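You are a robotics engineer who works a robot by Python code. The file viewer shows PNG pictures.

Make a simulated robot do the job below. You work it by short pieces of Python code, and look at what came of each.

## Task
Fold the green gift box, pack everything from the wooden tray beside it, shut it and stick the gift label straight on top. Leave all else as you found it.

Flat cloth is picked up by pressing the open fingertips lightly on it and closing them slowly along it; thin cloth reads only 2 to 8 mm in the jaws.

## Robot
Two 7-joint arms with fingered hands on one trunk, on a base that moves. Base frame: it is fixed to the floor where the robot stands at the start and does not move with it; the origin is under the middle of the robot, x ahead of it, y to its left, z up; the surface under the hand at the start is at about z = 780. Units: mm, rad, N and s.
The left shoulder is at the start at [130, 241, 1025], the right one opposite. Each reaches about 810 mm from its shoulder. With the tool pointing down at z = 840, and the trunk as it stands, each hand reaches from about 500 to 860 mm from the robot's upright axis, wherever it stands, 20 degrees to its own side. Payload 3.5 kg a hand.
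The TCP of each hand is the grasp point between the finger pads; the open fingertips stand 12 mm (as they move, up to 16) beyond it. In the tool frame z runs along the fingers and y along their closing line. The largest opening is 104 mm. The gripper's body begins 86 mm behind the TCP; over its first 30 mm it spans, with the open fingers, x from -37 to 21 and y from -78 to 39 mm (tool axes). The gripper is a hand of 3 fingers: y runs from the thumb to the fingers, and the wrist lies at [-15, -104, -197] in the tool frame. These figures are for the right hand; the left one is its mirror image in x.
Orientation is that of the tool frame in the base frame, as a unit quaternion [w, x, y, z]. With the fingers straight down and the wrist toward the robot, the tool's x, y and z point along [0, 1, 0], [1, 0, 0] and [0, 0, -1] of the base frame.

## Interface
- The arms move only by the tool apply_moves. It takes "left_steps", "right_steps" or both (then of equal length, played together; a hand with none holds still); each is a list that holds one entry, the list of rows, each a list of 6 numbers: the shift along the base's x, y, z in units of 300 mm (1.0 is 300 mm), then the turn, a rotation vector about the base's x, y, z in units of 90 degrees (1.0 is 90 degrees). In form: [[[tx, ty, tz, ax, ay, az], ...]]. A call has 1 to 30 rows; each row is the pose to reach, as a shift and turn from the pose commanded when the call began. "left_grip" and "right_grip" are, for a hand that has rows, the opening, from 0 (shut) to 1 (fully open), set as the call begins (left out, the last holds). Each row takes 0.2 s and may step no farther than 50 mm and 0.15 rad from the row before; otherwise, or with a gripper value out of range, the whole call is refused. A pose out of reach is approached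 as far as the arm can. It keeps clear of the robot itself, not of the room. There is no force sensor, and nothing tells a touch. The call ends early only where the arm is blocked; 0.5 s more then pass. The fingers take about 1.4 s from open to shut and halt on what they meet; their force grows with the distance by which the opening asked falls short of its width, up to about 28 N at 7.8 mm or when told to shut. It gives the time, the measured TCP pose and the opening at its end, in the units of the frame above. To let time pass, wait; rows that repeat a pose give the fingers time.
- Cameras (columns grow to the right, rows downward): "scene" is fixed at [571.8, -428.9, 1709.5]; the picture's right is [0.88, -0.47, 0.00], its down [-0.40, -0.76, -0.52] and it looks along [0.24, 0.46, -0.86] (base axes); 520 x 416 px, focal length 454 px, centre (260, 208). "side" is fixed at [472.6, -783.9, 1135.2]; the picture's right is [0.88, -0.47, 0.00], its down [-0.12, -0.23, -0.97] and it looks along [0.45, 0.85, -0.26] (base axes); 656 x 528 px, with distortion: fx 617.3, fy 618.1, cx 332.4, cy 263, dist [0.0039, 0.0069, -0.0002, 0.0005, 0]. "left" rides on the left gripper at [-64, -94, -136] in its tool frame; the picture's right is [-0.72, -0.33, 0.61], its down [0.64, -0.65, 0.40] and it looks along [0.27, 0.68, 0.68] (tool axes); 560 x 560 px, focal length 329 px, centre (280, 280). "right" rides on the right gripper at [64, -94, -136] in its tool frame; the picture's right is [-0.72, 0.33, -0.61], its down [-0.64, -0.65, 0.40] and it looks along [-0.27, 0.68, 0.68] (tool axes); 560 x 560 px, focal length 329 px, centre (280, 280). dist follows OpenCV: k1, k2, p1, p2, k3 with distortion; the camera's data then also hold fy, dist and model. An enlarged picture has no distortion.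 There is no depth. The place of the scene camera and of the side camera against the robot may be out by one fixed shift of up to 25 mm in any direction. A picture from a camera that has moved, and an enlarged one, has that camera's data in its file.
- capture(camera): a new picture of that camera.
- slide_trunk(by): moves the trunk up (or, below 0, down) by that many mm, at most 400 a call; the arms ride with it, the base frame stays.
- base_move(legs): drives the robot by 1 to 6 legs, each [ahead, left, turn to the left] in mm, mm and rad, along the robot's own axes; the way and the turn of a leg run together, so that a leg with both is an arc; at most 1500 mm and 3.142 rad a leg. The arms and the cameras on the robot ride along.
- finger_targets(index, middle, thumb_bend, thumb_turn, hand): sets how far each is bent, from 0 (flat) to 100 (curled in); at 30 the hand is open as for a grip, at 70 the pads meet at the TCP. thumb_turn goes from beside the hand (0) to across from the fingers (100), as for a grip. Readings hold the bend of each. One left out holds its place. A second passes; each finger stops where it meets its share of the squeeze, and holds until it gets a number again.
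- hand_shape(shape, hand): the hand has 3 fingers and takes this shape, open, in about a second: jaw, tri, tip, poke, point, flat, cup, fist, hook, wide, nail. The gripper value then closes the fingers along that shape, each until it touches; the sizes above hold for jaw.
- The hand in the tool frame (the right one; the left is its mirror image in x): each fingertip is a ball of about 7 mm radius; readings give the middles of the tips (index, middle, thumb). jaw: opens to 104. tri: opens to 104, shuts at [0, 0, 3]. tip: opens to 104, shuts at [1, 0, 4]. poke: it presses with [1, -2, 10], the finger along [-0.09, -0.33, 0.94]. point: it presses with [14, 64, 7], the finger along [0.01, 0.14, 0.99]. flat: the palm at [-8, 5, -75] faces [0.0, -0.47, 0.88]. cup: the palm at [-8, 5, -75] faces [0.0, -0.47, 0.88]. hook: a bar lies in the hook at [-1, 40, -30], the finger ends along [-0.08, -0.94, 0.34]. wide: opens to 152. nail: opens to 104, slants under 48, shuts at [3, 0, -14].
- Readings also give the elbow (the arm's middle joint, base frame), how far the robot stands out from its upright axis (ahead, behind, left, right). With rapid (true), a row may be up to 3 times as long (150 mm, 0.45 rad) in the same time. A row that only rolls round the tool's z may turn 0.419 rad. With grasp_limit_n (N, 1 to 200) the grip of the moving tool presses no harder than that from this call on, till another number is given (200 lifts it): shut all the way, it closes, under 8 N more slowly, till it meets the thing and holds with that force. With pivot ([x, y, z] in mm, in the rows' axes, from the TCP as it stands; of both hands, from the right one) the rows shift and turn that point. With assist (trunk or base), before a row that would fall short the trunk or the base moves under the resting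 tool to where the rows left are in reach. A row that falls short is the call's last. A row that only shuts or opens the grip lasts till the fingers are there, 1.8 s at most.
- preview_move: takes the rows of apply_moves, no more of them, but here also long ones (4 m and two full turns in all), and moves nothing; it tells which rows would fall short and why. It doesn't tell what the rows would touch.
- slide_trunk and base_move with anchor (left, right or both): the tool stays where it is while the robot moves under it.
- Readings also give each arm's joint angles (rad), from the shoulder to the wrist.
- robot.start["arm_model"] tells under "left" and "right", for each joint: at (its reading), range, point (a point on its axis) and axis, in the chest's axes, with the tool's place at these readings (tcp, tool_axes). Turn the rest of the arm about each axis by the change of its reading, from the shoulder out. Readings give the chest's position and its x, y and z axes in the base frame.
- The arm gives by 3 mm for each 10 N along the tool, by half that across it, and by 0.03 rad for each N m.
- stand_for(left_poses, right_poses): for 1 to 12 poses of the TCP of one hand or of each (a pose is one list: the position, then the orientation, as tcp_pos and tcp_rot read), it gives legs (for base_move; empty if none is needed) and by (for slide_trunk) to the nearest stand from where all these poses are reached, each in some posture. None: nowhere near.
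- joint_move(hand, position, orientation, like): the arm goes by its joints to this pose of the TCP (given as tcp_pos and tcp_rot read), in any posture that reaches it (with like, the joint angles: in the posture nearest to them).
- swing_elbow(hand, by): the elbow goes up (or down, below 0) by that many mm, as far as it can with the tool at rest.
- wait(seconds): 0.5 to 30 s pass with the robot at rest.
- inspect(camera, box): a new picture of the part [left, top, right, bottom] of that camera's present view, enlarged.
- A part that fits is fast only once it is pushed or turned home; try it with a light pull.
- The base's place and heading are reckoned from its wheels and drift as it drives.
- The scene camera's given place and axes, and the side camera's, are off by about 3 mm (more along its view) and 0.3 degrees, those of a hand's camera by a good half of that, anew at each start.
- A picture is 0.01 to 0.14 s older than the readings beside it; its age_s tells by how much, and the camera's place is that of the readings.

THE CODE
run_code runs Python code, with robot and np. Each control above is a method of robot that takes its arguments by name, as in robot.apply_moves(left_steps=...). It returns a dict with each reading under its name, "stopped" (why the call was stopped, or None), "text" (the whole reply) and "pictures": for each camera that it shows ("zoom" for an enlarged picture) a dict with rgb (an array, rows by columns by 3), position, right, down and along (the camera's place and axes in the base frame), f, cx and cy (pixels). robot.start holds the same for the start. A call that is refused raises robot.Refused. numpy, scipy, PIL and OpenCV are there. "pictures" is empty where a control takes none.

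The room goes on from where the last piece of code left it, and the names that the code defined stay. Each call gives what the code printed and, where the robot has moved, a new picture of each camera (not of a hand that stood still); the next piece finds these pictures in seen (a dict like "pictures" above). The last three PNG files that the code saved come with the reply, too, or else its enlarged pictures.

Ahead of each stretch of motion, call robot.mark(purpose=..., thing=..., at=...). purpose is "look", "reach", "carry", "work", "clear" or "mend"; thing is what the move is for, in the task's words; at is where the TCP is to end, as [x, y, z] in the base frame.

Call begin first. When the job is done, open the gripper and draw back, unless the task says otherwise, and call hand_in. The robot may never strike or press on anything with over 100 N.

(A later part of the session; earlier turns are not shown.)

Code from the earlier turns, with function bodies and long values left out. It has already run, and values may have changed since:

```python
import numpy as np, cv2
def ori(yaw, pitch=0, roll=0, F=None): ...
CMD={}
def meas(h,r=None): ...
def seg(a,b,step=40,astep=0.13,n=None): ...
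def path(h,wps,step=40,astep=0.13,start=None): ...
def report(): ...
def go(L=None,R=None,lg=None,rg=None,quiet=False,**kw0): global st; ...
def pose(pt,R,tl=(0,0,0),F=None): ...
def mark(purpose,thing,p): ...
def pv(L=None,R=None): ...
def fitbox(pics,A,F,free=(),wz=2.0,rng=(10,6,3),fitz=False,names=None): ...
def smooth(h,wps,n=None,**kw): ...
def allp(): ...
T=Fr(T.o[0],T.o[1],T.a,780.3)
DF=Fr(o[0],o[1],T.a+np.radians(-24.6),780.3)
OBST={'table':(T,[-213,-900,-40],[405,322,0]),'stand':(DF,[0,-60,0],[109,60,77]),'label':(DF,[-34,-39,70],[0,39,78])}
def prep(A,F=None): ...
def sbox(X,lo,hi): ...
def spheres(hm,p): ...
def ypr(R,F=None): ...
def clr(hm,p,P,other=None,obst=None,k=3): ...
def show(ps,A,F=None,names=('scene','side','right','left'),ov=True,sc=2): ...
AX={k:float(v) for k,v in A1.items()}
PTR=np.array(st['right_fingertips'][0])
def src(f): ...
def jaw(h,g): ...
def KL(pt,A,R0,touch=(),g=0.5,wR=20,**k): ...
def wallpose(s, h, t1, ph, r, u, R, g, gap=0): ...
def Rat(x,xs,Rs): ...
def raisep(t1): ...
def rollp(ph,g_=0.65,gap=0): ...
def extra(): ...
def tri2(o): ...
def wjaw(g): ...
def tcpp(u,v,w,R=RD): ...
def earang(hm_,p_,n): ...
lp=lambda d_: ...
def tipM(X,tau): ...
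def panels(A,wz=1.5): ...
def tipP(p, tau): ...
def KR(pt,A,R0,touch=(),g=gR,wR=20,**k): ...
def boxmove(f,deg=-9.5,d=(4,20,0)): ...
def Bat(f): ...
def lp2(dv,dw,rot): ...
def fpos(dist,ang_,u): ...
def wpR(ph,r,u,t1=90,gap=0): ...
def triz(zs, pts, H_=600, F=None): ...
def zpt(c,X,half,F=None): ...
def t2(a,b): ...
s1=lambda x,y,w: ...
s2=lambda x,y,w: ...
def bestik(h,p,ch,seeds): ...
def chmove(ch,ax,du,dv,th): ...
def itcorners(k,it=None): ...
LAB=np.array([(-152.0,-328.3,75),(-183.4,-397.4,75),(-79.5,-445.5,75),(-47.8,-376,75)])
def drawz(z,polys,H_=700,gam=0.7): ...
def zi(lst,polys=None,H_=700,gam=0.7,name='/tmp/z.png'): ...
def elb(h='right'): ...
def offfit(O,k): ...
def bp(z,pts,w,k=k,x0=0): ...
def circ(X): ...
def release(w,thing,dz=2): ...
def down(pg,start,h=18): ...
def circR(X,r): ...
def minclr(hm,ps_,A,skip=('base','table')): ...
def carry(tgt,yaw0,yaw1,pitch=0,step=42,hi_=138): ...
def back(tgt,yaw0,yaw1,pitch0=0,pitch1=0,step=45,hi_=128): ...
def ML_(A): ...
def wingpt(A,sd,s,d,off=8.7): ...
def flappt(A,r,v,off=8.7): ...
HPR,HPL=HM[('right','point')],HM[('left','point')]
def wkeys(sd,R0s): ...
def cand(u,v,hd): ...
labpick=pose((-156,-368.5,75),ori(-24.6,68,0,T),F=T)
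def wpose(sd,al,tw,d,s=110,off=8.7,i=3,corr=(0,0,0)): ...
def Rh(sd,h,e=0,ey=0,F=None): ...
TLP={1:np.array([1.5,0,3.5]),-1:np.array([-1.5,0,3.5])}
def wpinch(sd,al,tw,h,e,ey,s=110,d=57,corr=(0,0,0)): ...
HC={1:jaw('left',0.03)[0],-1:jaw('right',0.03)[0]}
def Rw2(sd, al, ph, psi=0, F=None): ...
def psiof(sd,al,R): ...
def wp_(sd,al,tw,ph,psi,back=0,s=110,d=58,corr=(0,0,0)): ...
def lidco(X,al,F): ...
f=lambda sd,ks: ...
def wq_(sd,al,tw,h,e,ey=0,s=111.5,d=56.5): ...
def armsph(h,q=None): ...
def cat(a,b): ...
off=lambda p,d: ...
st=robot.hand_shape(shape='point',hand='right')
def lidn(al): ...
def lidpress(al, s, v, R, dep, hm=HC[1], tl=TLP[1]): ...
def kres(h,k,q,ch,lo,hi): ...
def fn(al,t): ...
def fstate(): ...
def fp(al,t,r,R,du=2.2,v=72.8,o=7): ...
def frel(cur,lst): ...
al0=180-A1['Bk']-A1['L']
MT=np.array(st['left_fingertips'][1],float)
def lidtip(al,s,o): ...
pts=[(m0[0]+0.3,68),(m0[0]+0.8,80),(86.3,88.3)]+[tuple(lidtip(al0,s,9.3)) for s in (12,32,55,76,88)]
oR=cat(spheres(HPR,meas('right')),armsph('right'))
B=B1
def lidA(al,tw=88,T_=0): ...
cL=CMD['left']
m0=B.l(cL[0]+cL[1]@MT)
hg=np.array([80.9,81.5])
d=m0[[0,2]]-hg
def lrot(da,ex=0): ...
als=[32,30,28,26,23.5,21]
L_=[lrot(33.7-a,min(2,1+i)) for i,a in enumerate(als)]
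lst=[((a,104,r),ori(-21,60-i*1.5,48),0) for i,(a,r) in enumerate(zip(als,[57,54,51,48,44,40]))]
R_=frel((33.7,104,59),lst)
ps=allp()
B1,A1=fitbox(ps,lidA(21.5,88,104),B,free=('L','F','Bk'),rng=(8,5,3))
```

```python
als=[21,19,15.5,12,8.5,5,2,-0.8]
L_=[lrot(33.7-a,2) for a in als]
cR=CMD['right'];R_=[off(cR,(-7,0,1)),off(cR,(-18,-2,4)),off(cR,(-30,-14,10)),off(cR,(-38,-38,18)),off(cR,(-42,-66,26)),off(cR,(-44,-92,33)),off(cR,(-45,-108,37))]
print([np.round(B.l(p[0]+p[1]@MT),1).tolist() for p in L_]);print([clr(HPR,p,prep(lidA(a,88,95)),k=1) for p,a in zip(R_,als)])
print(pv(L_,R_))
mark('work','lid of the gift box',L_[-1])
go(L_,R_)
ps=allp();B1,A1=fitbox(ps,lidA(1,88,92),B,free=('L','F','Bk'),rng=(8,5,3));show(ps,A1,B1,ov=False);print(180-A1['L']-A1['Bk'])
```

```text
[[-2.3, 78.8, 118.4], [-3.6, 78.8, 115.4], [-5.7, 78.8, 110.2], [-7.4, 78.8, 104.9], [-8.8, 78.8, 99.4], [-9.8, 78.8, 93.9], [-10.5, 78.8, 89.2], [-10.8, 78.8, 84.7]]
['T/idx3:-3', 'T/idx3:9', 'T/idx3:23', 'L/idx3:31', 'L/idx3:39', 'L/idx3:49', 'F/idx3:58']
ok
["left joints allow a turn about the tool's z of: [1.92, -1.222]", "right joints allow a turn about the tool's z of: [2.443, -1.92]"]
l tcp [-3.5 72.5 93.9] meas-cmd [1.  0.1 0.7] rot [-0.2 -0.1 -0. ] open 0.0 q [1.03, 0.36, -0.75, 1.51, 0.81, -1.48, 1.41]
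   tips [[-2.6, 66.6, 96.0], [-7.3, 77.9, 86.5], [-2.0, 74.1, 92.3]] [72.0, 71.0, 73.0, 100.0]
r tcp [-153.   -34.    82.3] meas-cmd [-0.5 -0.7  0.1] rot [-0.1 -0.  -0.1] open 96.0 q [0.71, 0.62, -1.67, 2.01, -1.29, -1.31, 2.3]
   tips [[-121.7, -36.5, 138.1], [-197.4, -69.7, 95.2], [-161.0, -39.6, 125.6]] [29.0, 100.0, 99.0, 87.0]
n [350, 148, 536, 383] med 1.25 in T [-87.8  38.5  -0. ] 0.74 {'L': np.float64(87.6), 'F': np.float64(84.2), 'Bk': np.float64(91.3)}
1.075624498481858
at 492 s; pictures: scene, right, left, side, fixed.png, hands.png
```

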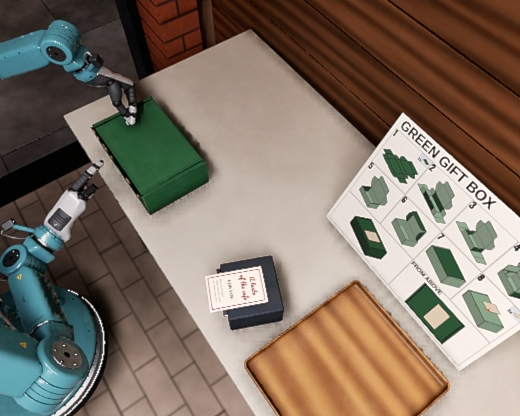

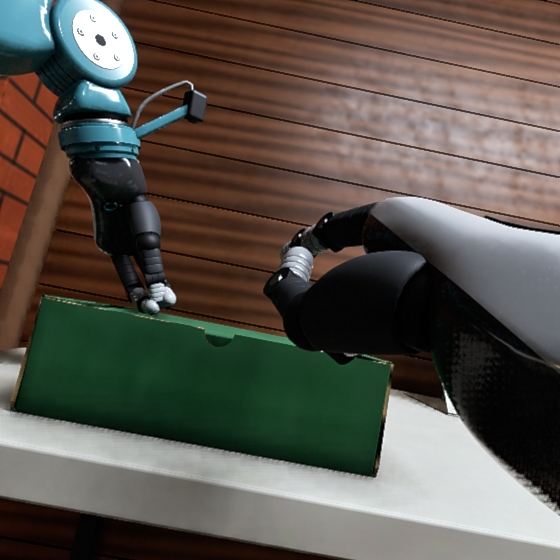

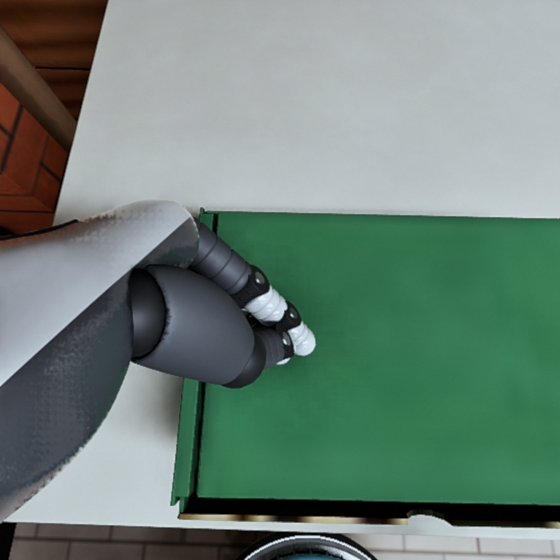

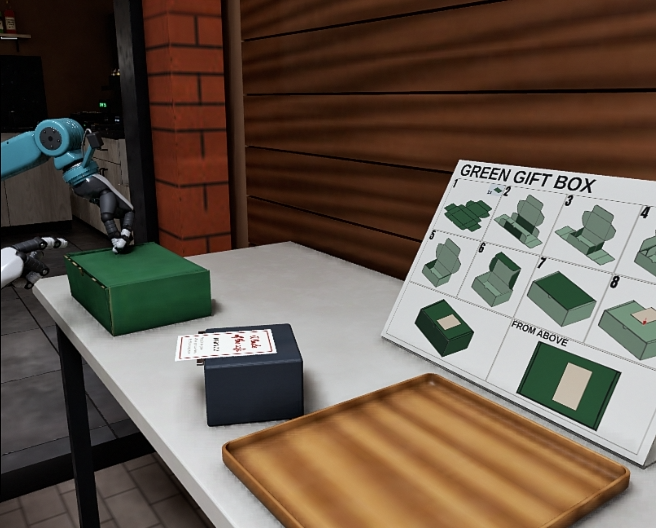

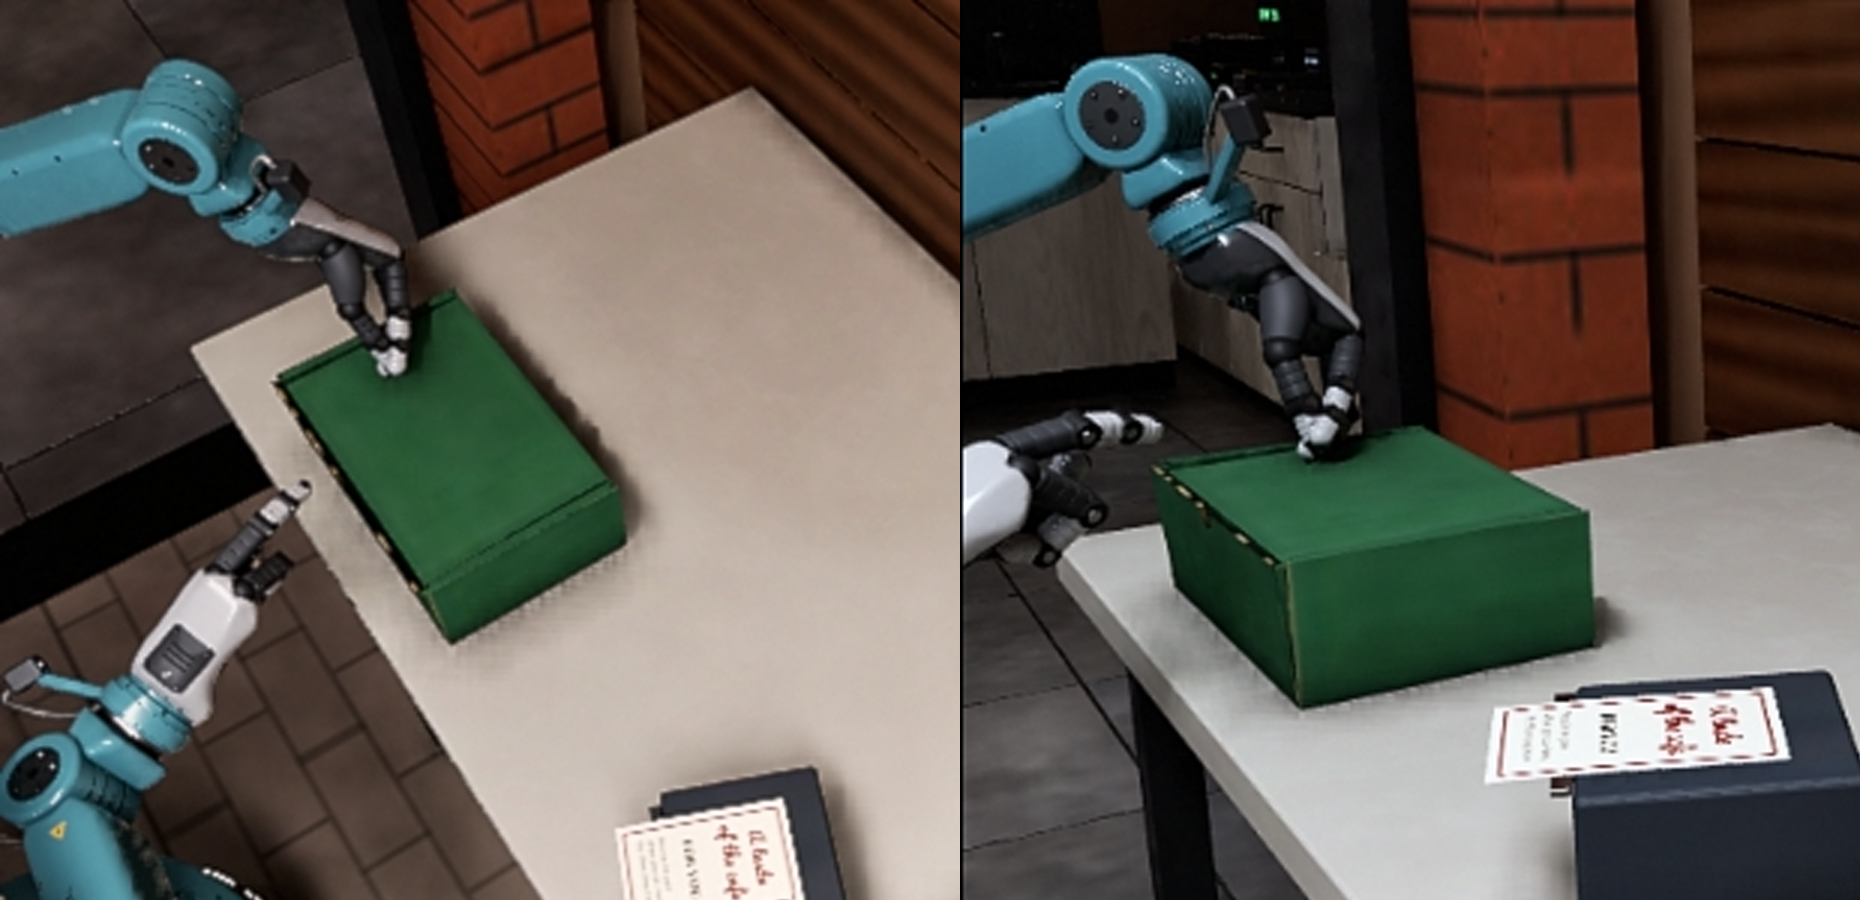

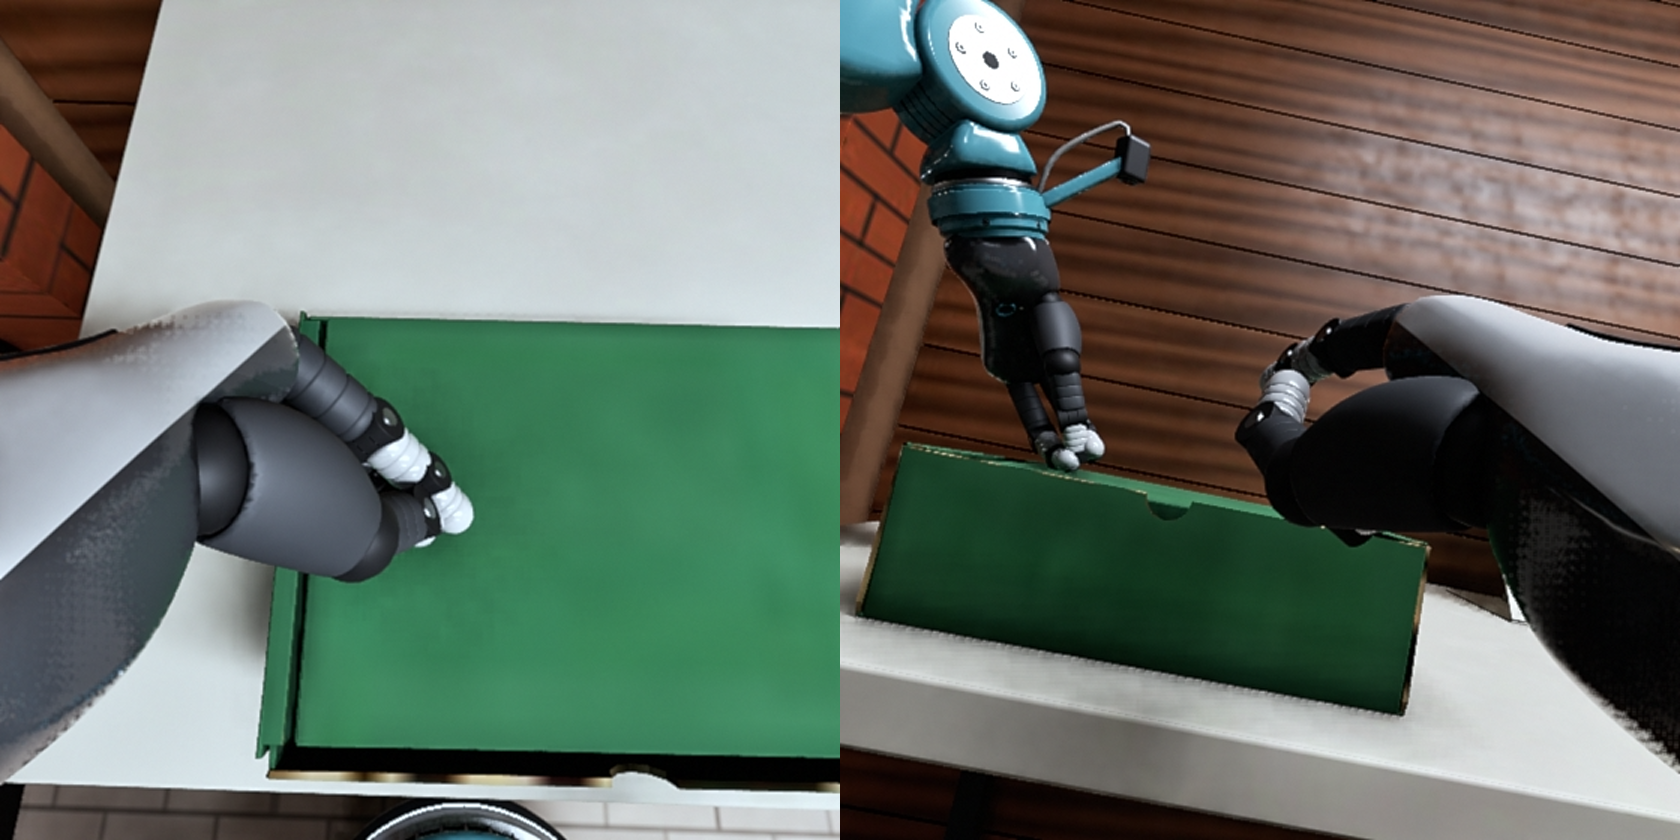

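```python
B=B1
zs=zi([zpt('side',(-82,-122,50),42),zpt('left',(-80,118,80),55),zpt('right',(-85,-125,45),70)],polys=[],H_=700,gam=0.6)
```

```text
at 492 s; pictures: none, as the robot has not moved
```

View /tmp/z.png

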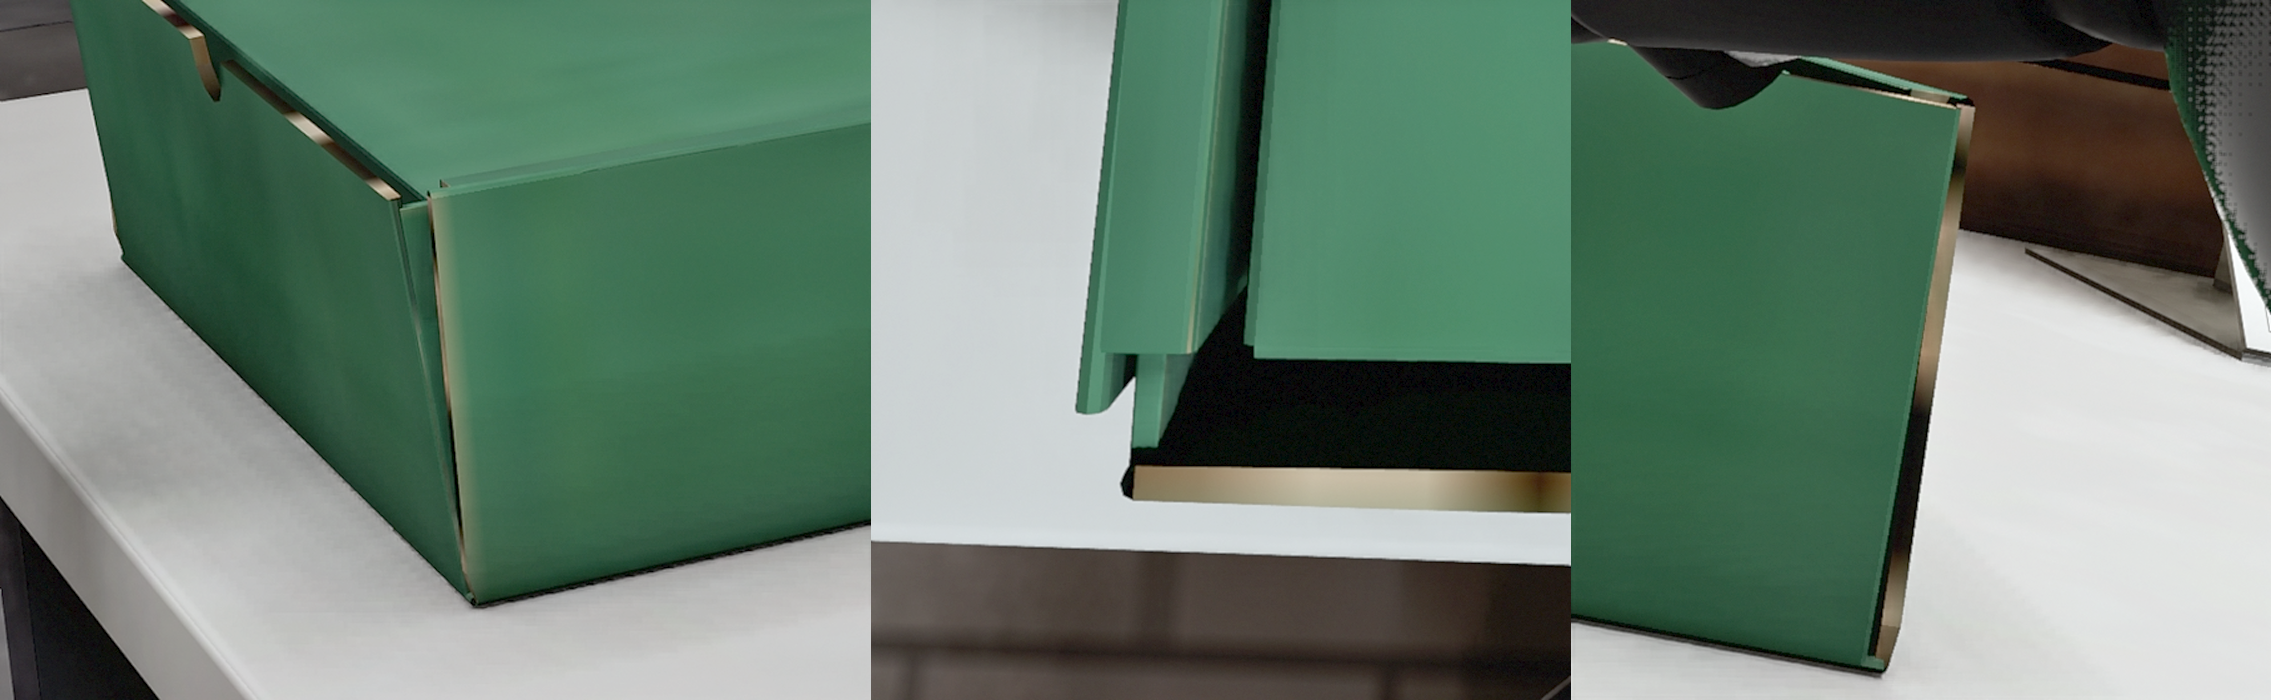

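```python
A={**lidA(-1,88,90),'F':84.3,'Bk':91}
Rp=ori(-21,42,46)
w1=pose((-112,30,82),Rp,PTR);w2=pose((-100,45,68),Rp,PTR);w3=pose((-93,45,68),Rp,PTR);w4=pose((-87,45,68),Rp,PTR)
R_=smooth('right',[w1,w2],step=30)+[w3,w4]
L_=[off(CMD['left'],(0,0,-1.5)),off(CMD['left'],(0,0,-3))]
for p in R_: print(np.round(B.l(p[0]+p[1]@PTR)),clr(HPR,p,prep(A),other=spheres(HC[1],CMD['left'])))
print(pv(L_,R_))
mark('work','front wall of the gift box',w4)
go(L_,R_)
ps=allp();B1,A1=fitbox(ps,{**A,'F':88},B,free=('L','F','Bk'),rng=(8,5,3))
zs=zi([zpt('side',(-82,-122,50),42),zpt('left',(-80,118,80),55)],polys=[],H_=700,gam=0.6)
```

```text
[-120.  -24.  128.] F/idx3:48 L/idx3:56 T/idx3:57
[-117.   -3.  110.] F/idx3:32 L/idx3:41 T/idx3:42
[-113.   17.   93.] F/idx3:18 L/idx3:29 T/idx3:29
[-106.   37.   75.] F/idx3:8 L/idx3:18 T/idx3:19
[-100.   45.   68.] F/idx3:3 T/idx3:13 L/idx3:14
[-93.  45.  68.] F/idx3:-4 T/idx3:6 L/idx3:8
[-87.  45.  68.] F/idx3:-8 T/idx3:0 L/idx3:3
ok
["left joints allow a turn about the tool's z of: [1.92, -1.222]", "right joints allow a turn about the tool's z of: [1.745, -2.967]"]
l tcp [-4.2 71.2 93.5] meas-cmd [ 0.7 -0.1  3.3] rot [-0.1 -0.3 -0. ] open 0.0 q [1.02, 0.36, -0.75, 1.51, 0.81, -1.47, 1.41]
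   tips [[-3.3, 65.2, 95.6], [-7.9, 76.6, 86.1], [-2.6, 72.8, 91.9]] [72.0, 71.0, 73.0, 100.0]
r tcp [-130.8   48.8   18.4] meas-cmd [-3.5 -1.3  0.1] rot [ 0.5 -0.4 -0.1] open 96.0 q [0.67, 0.3, -1.61, 1.68, -1.12, -1.28, 2.34]
   tips [[-90.8, 44.8, 66.6], [-173.4, 13.5, 37.0], [-131.3, 41.0, 62.1]] [30.0, 100.0, 99.0, 87.0]
n [135, 158, 533, 407] med 1.24 in T [-86.5  38.   -0. ] 0.59 {'L': np.float64(88.0), 'F': np.float64(84.3), 'Bk': np.float64(91.7)}
at 494 s; pictures: scene, right, side, z.png
```

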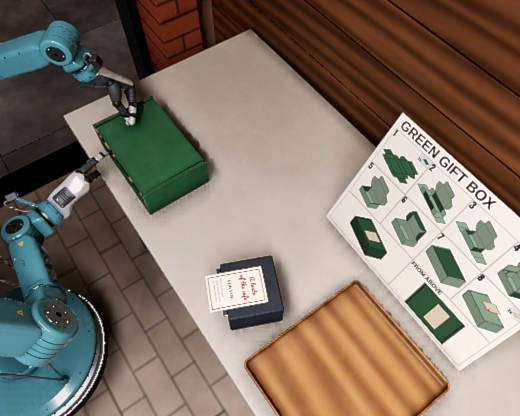

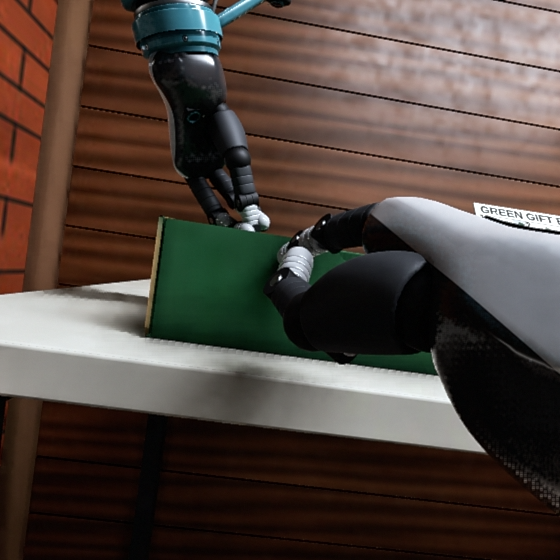

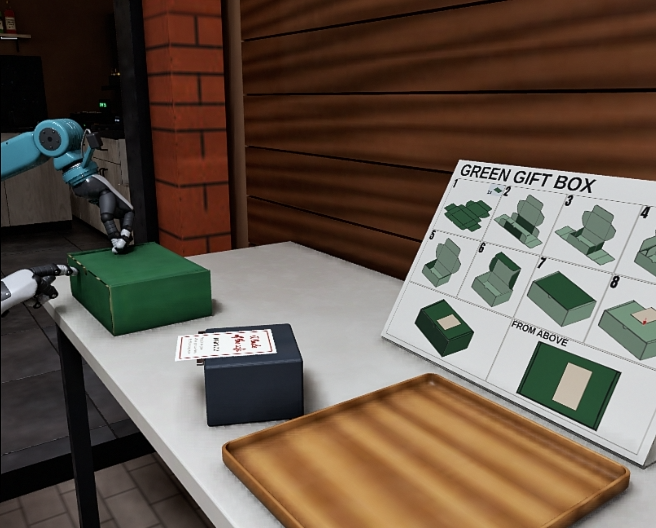

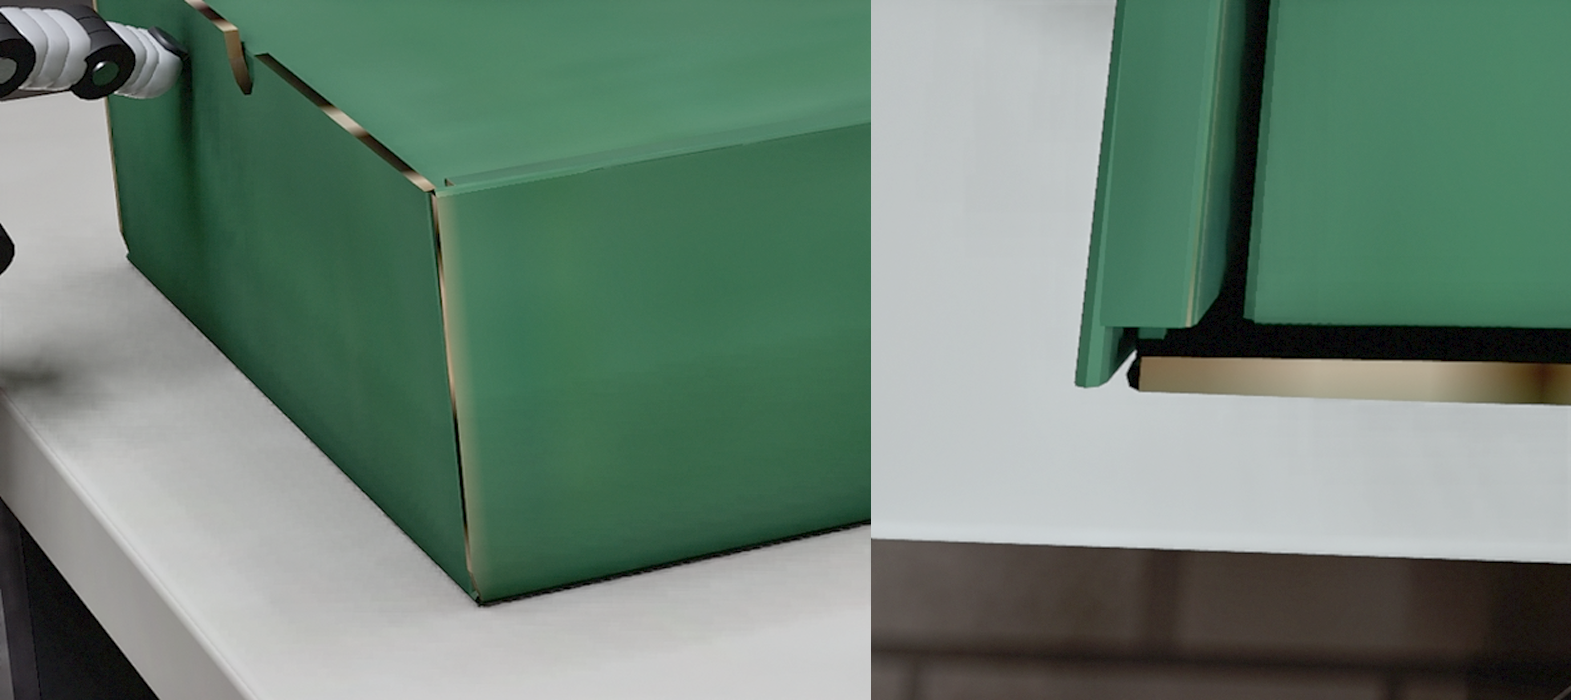

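```python
B=B1
print(np.round(LAB,1),np.round(T.l(labpick[0]),1),ypr(labpick[1],T),np.round(T.l(DF.o),1),np.degrees(DF.a-T.a))
zs=zi([('side',(165,305,305,405)),('scene',(195,245,295,335))],polys=[],H_=800,gam=0.6)
```

```text
[[-152.  -328.3   75. ]
 [-183.4 -397.4   75. ]
 [ -79.5 -445.5   75. ]
 [ -47.8 -376.    75. ]] [-156.  -368.5   75. ] [-25, 68, 0] [-138.  -377.5    0. ] -24.6
at 494 s; pictures: z.png
```

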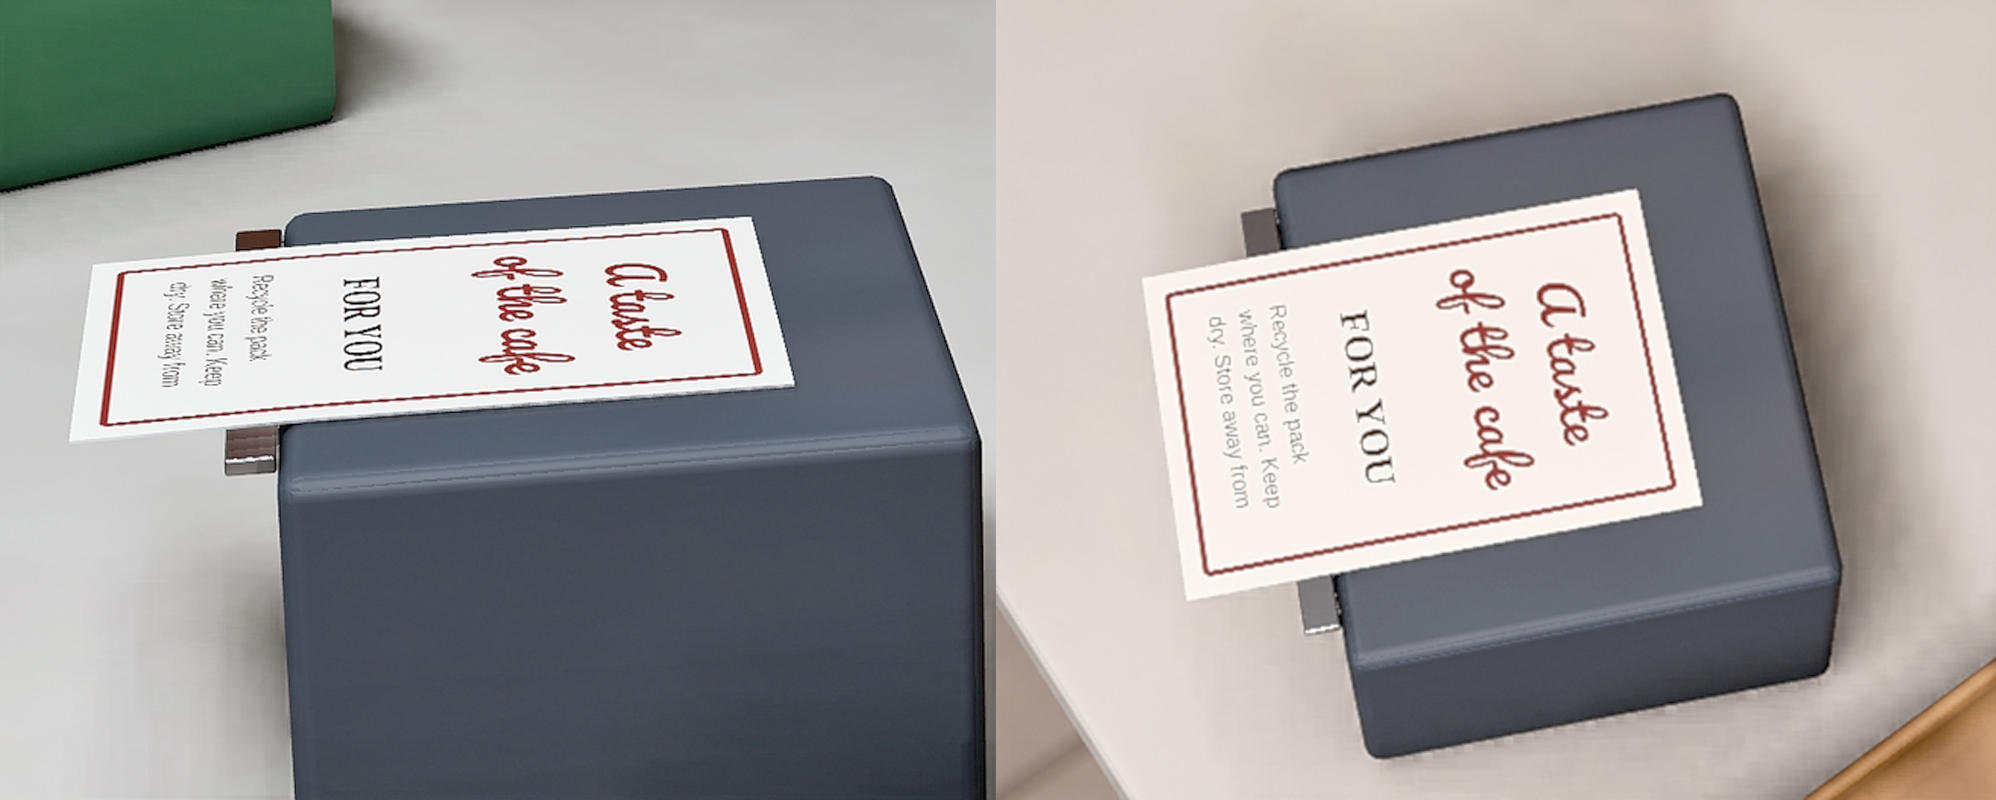

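View /tmp/z.png

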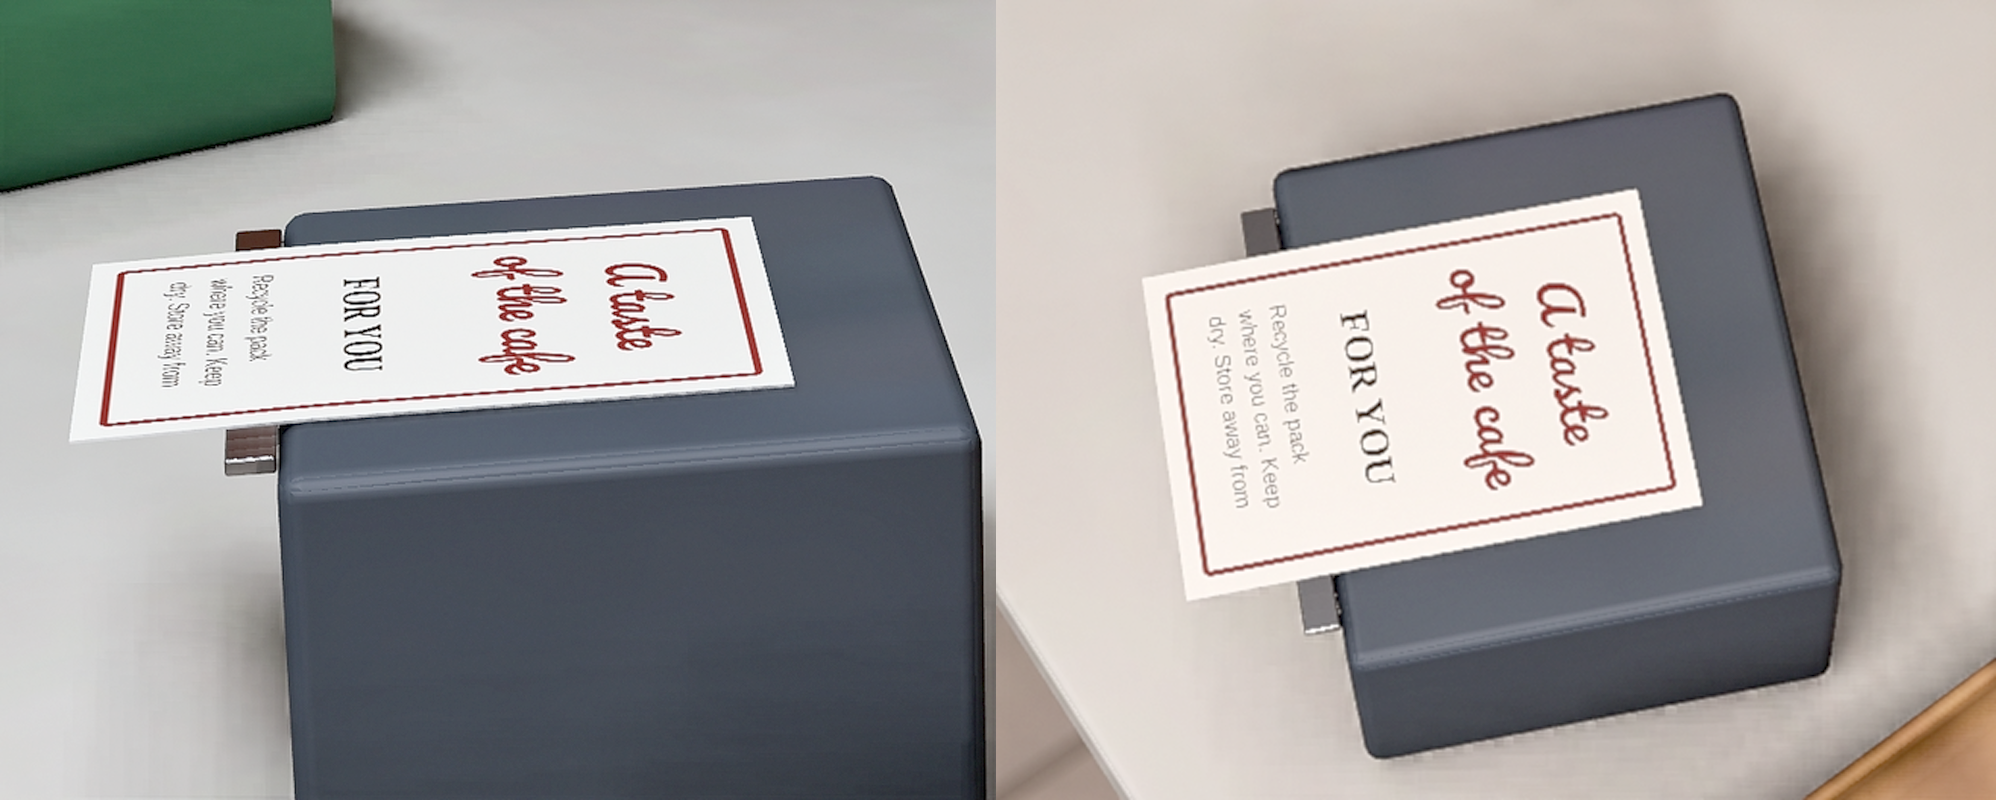

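```python
LD=np.array([np.cos(np.radians(-24.6)),np.sin(np.radians(-24.6)),0]);LP0=np.array([-156,-368.5,75.])
Ashut={**lidA(0,88,90),'F':89,'Bk':91}
OB0=dict(OBST)
def clr2(hm,p):
    X,r=spheres(hm,p);d=sbox(T.l(X),*OBST['table'][1:])-r;return (round(d.min()),hm[2][d.argmin()])
for pit in (72,80,86,90):
    Rk=ori(-24.6,pit,0,T);pk=pose(LP0,Rk,TLP[-1],T);pre=pose(LP0-LD*55+[0,0,12],Rk,TLP[-1],T)
    pl=pose((-43,0,100),ori(0,pit-10,0),TLP[-1])
    w=[off(CMD['right'],(-35,-10,15)),(B.w([-175,-150,85]),seg(CMD['right'],pre,n=2)[0][1]),pre,pk,(pk[0]+[0,0,60],Rk),(pl[0]+[0,0,50],pl[1]),pl]
    print(pit,clr2(jaw('right',1)[0],pre),clr2(jaw('right',0.3)[0],pk),clr(HC[-1],pl,prep(Ashut)),pv(None,w))
```

```text
72 (24, 'th3') (44, 'th3') L/th3:2 T/th2:12 F/th2:12 ok
80 (20, 'th3') (39, 'cam') L/th3:1 T/th2:7 F/th2:7 ok
86 (19, 'th3') (31, 'cam') L/th3:1 T/th2:4 F/th2:4 ok
90 (19, 'th3') (26, 'cam') L/th3:1 F/th2:1 T/th2:1 ok
at 494 s; pictures: scene, side
```

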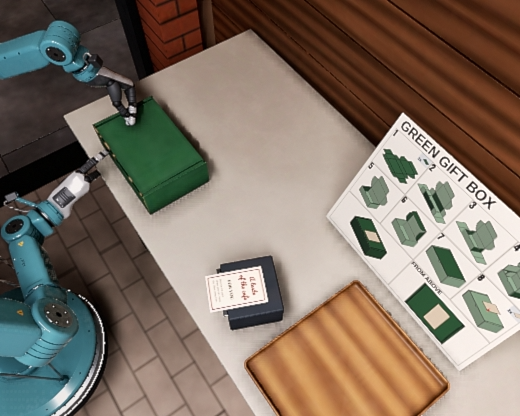

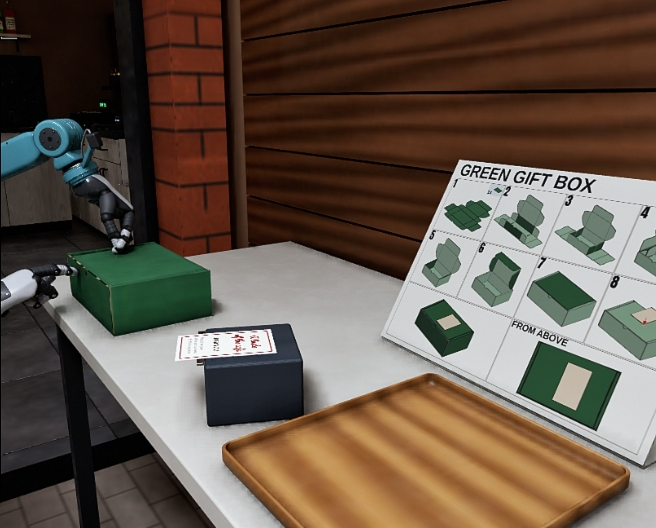

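```python
Rk=ori(-24.6,88,0,T);pre=pose(LP0-LD*52+[0,0,10],Rk,TLP[-1],T)
Rm=seg(CMD['right'],pre,n=10)
w=[off(CMD['right'],(-26,-8,10)),(B.w([-168,-70,62]),Rm[2][1]),(B.w([-160,-260,88]),Rm[6][1]),pre]
R_=smooth('right',w,step=44)
LW=(B.w([20,78,128]),ori(22,-15,-30))
L_=path('left',[off(CMD['left'],(0,0,10))],6)+smooth('left',[LW],start=off(CMD['left'],(0,0,10)),step=15)
for p in R_: print(np.round(B.l(p[0])),clr(HPR,p,prep(Ashut)))
print(pv(L_,R_))
mark('reach','gift label',pose(LP0,Rk,TLP[-1],T))
go(L_,R_,quiet=True)
st=robot.hand_shape(shape='jaw',hand='right');report()
ps=allp();B1,A1=fitbox(ps,Ashut,B,free=('L','F','Bk'),rng=(6,4,3))
zs=zi([zpt('side',(-82,-122,50),42),zpt('left',(-80,118,80),55),zpt('right',(-140,-375,75),110,T)],polys=[T.w(LAB)],H_=700,gam=0.6)
```

```text
[-149.   40.   27.] F/idx3:17 L/idx3:20 T/idx3:21
[-159.    4.   40.] F/idx3:33 L/idx3:36 T/idx3:37
[-164.  -36.   52.] F/idx3:45 L/idx3:49 T/idx3:50
[-167.  -76.   62.] F/idx3:58 L/idx3:61 T/idx3:62
[-166. -117.   68.] oR/idx3:64 F/idx3:64 eFR/idx3:65
[-164. -159.   74.] oR/idx3:75 F/idx3:77 eFR/idx3:78
[-163. -200.   80.] oR/idx3:101 F/idx3:103 eFR/th2:105
[-161. -242.   85.] table/mid2:106 oR/th2:121 F/th2:122
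[-153. -283.   87.] table/th1:99 label/idx3:102 stand/idx3:133
[-141. -323.   87.] label/idx3:77 table/th1:84 stand/idx3:110
[-129. -363.   86.] label/idx3:60 table/th1:69 stand/idx3:90
[-123. -381.   85.] label/th2:49 table/th1:63 stand/idx3:81
ok
l tcp [ 19.6  79.  128.8] meas-cmd [-0.4  1.   0.8] rot [-0.1  0.1 -0.2] open 0.0 q [1.07, 0.38, -0.78, 1.6, 0.68, -1.43, 1.4]
   tips [[20.0, 72.9, 130.6], [18.2, 84.5, 120.3], [21.5, 80.7, 127.7]] [72.0, 71.0, 73.0, 100.0]
r tcp [-123.6 -383.4   85.4] meas-cmd [-0.4 -2.6  0.3] rot [-0.  0. -0.] open 94.6 q [0.39, 0.91, -1.22, 1.61, -1.55, -1.78, 2.25]
   tips [[-116.7, -380.1, 144.1], [-123.4, -395.8, 136.1], [-122.0, -381.7, 29.7]] [30.0, 36.0, 34.0, 97.0]
n [0, 61, 520, 460] med 0.98 in T [-85.3  36.5  -0. ] 0.68 {'L': np.float64(86.2), 'F': np.float64(84.1), 'Bk': np.float64(91.3)}
Traceback (most recent call last):
  File "code318", line 13, in <module>
    zs=zi([zpt('side',(-82,-122,50),42),zpt('left',(-80,118,80),55),zpt('right',(-140,-375,75),110,T)],polys=[T.w(LAB)],H_=700,gam=0.6)
  File "code238", line 14, in zi
    zs=[zoom(c,b) for c,b in lst];Image.fromarray(np.concatenate([drawz(z,polys,H_,gam)[:H_] for z in zs],1)).save(name);return zs
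        ~~~~^^^^^
  File "code46", line 9, in zoom
    p=fixp(cam,robot.inspect(camera=cam,box=[int(b) for b in box])["pictures"]["zoom"])
               ~~~~~~~~~~~~~^^^^^^^^^^^^^^^^^^^^^^^^^^^^^^^^^^^^^^
Refused: 615 is not a number from 0 to 560
at 503 s; pictures: scene, right, left, side, 1442_zoom.png
```

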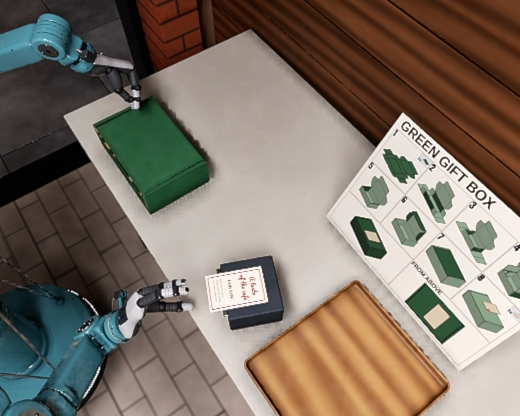

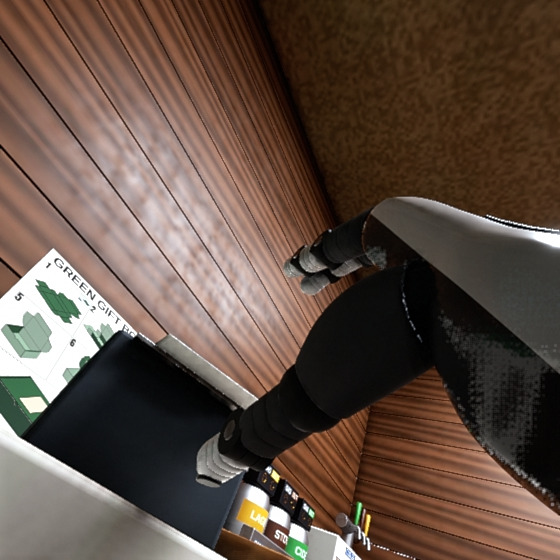

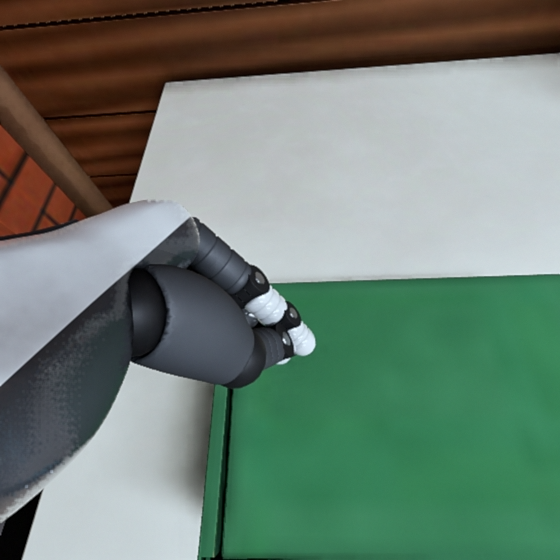

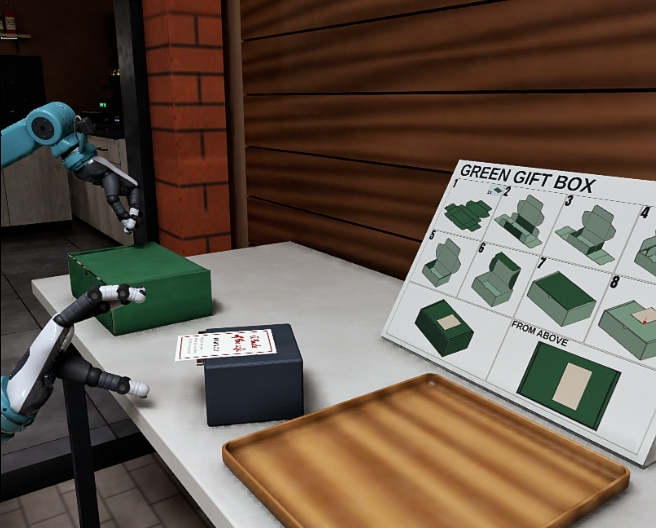

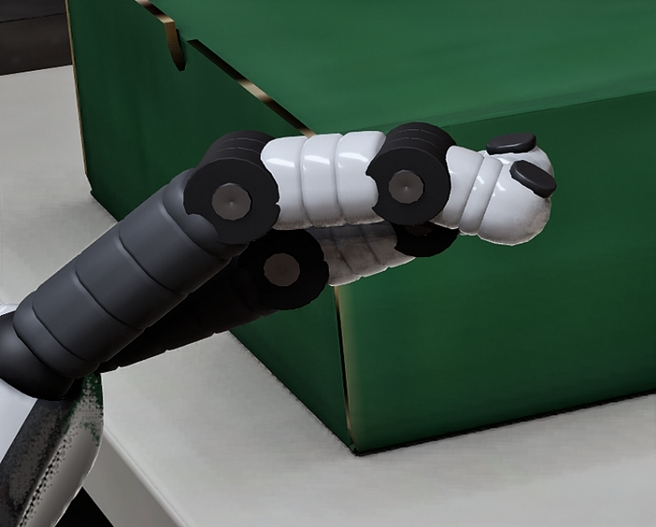

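```python
B=B1
zs=zi([('right',(120,300,260,440)),('side',(110,280,230,400)),('scene',(170,255,240,325))],polys=[T.w(LAB)],H_=700,gam=0.6)
```

```text
at 507 s; pictures: none, as the robot has not moved
```

View /tmp/z.png

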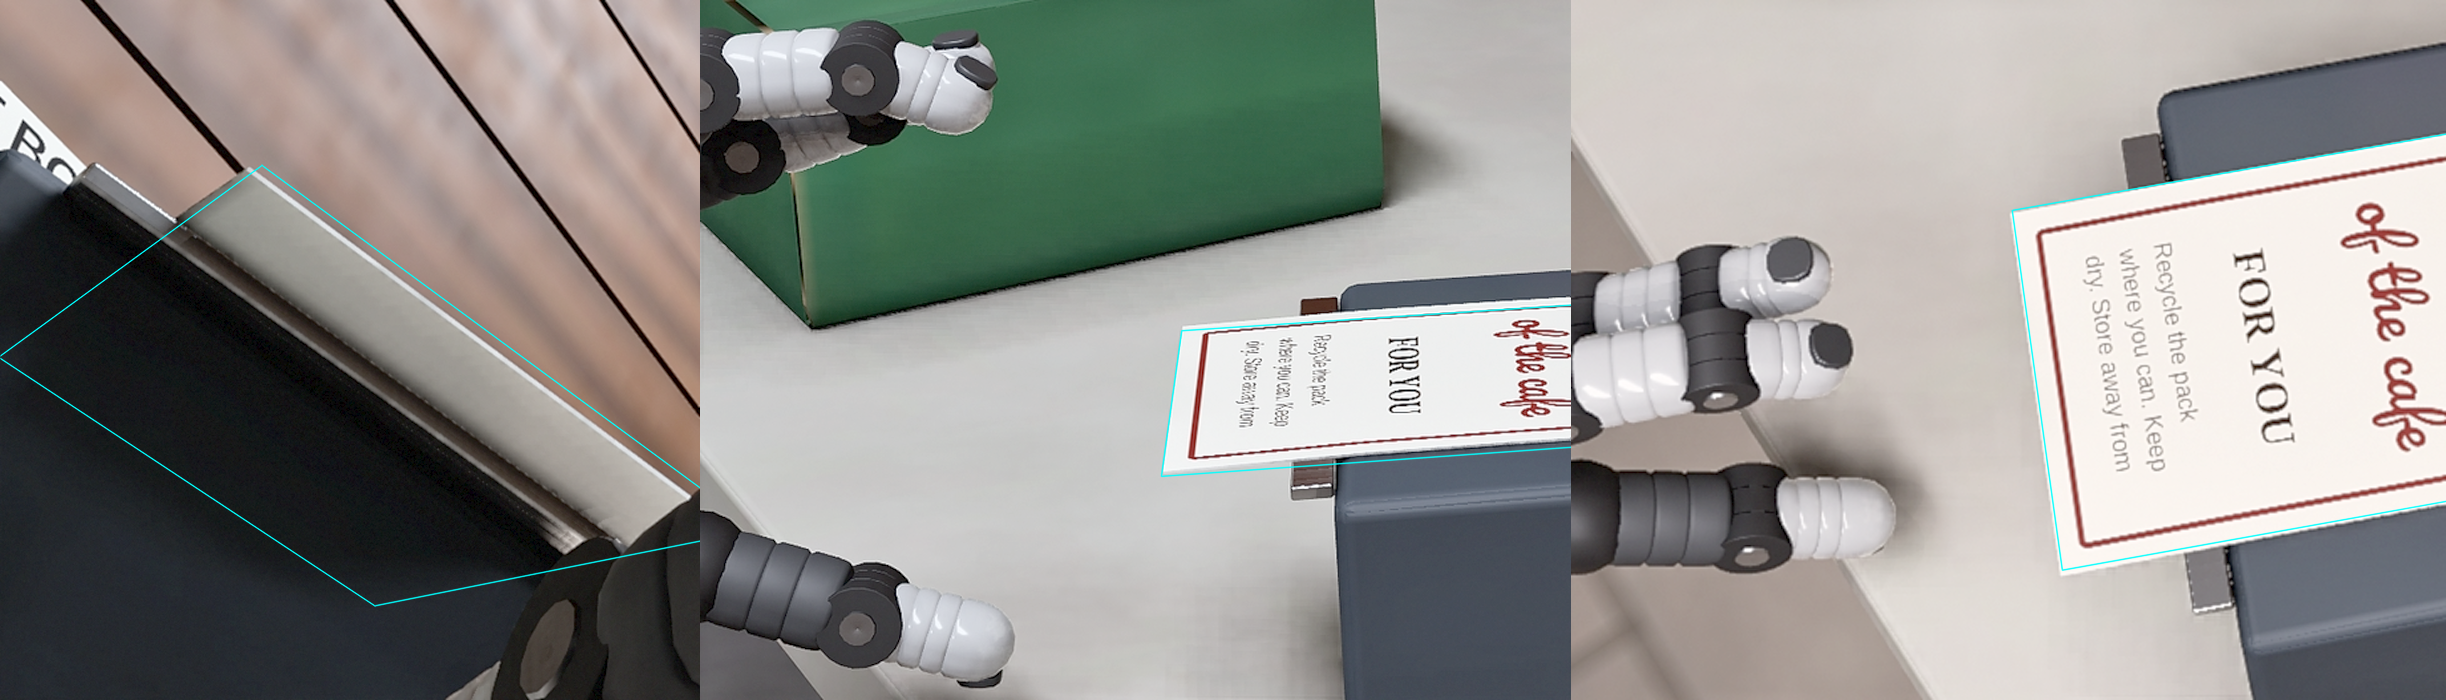

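```python
print([z['rgb'].shape for z in zs])
print('FL',triz(zs,[(250,169),(1183,325),(2011,210)],700,T),triz(zs,[(250,169),None,(2011,210)],700,T),triz(zs,[None,(1183,325),(2011,210)],700,T))
print('FR',triz(zs,[None,(1162,472),(2060,575)],700,T))
print('thumb',triz(zs,[None,(985,647),(1858,516)],700,T),'mid',triz(zs,[None,(958,100),(1812,360)],700,T))
p,R=meas('right');print(np.round(T.l(np.array(st['right_fingertips'])@R.T+p),1))
```

```text
[(560, 560, 3), (527, 656, 3), (416, 520, 3)]
FL (array([-151.5, -327.9,   74.9]), [0.8, 1.0, 0.6]) (array([-151.9, -327.6,   73.7]), [0.1, 0.1]) (array([-152. , -328.9,   76.4]), [0.3, 0.3])
FR (array([-184. , -398.7,   76.4]), [0.4, 0.4])
thumb (array([-205.9, -347.4,   24.9]), [1.3, 1.3]) mid (array([-205.5, -360.8,  145. ]), [0.7, 0.7])
[[-199.3 -343.3  144.1]
 [-205.8 -359.   136. ]
 [-204.6 -345.    29.6]]
at 507 s; pictures: none, as the robot has not moved
```

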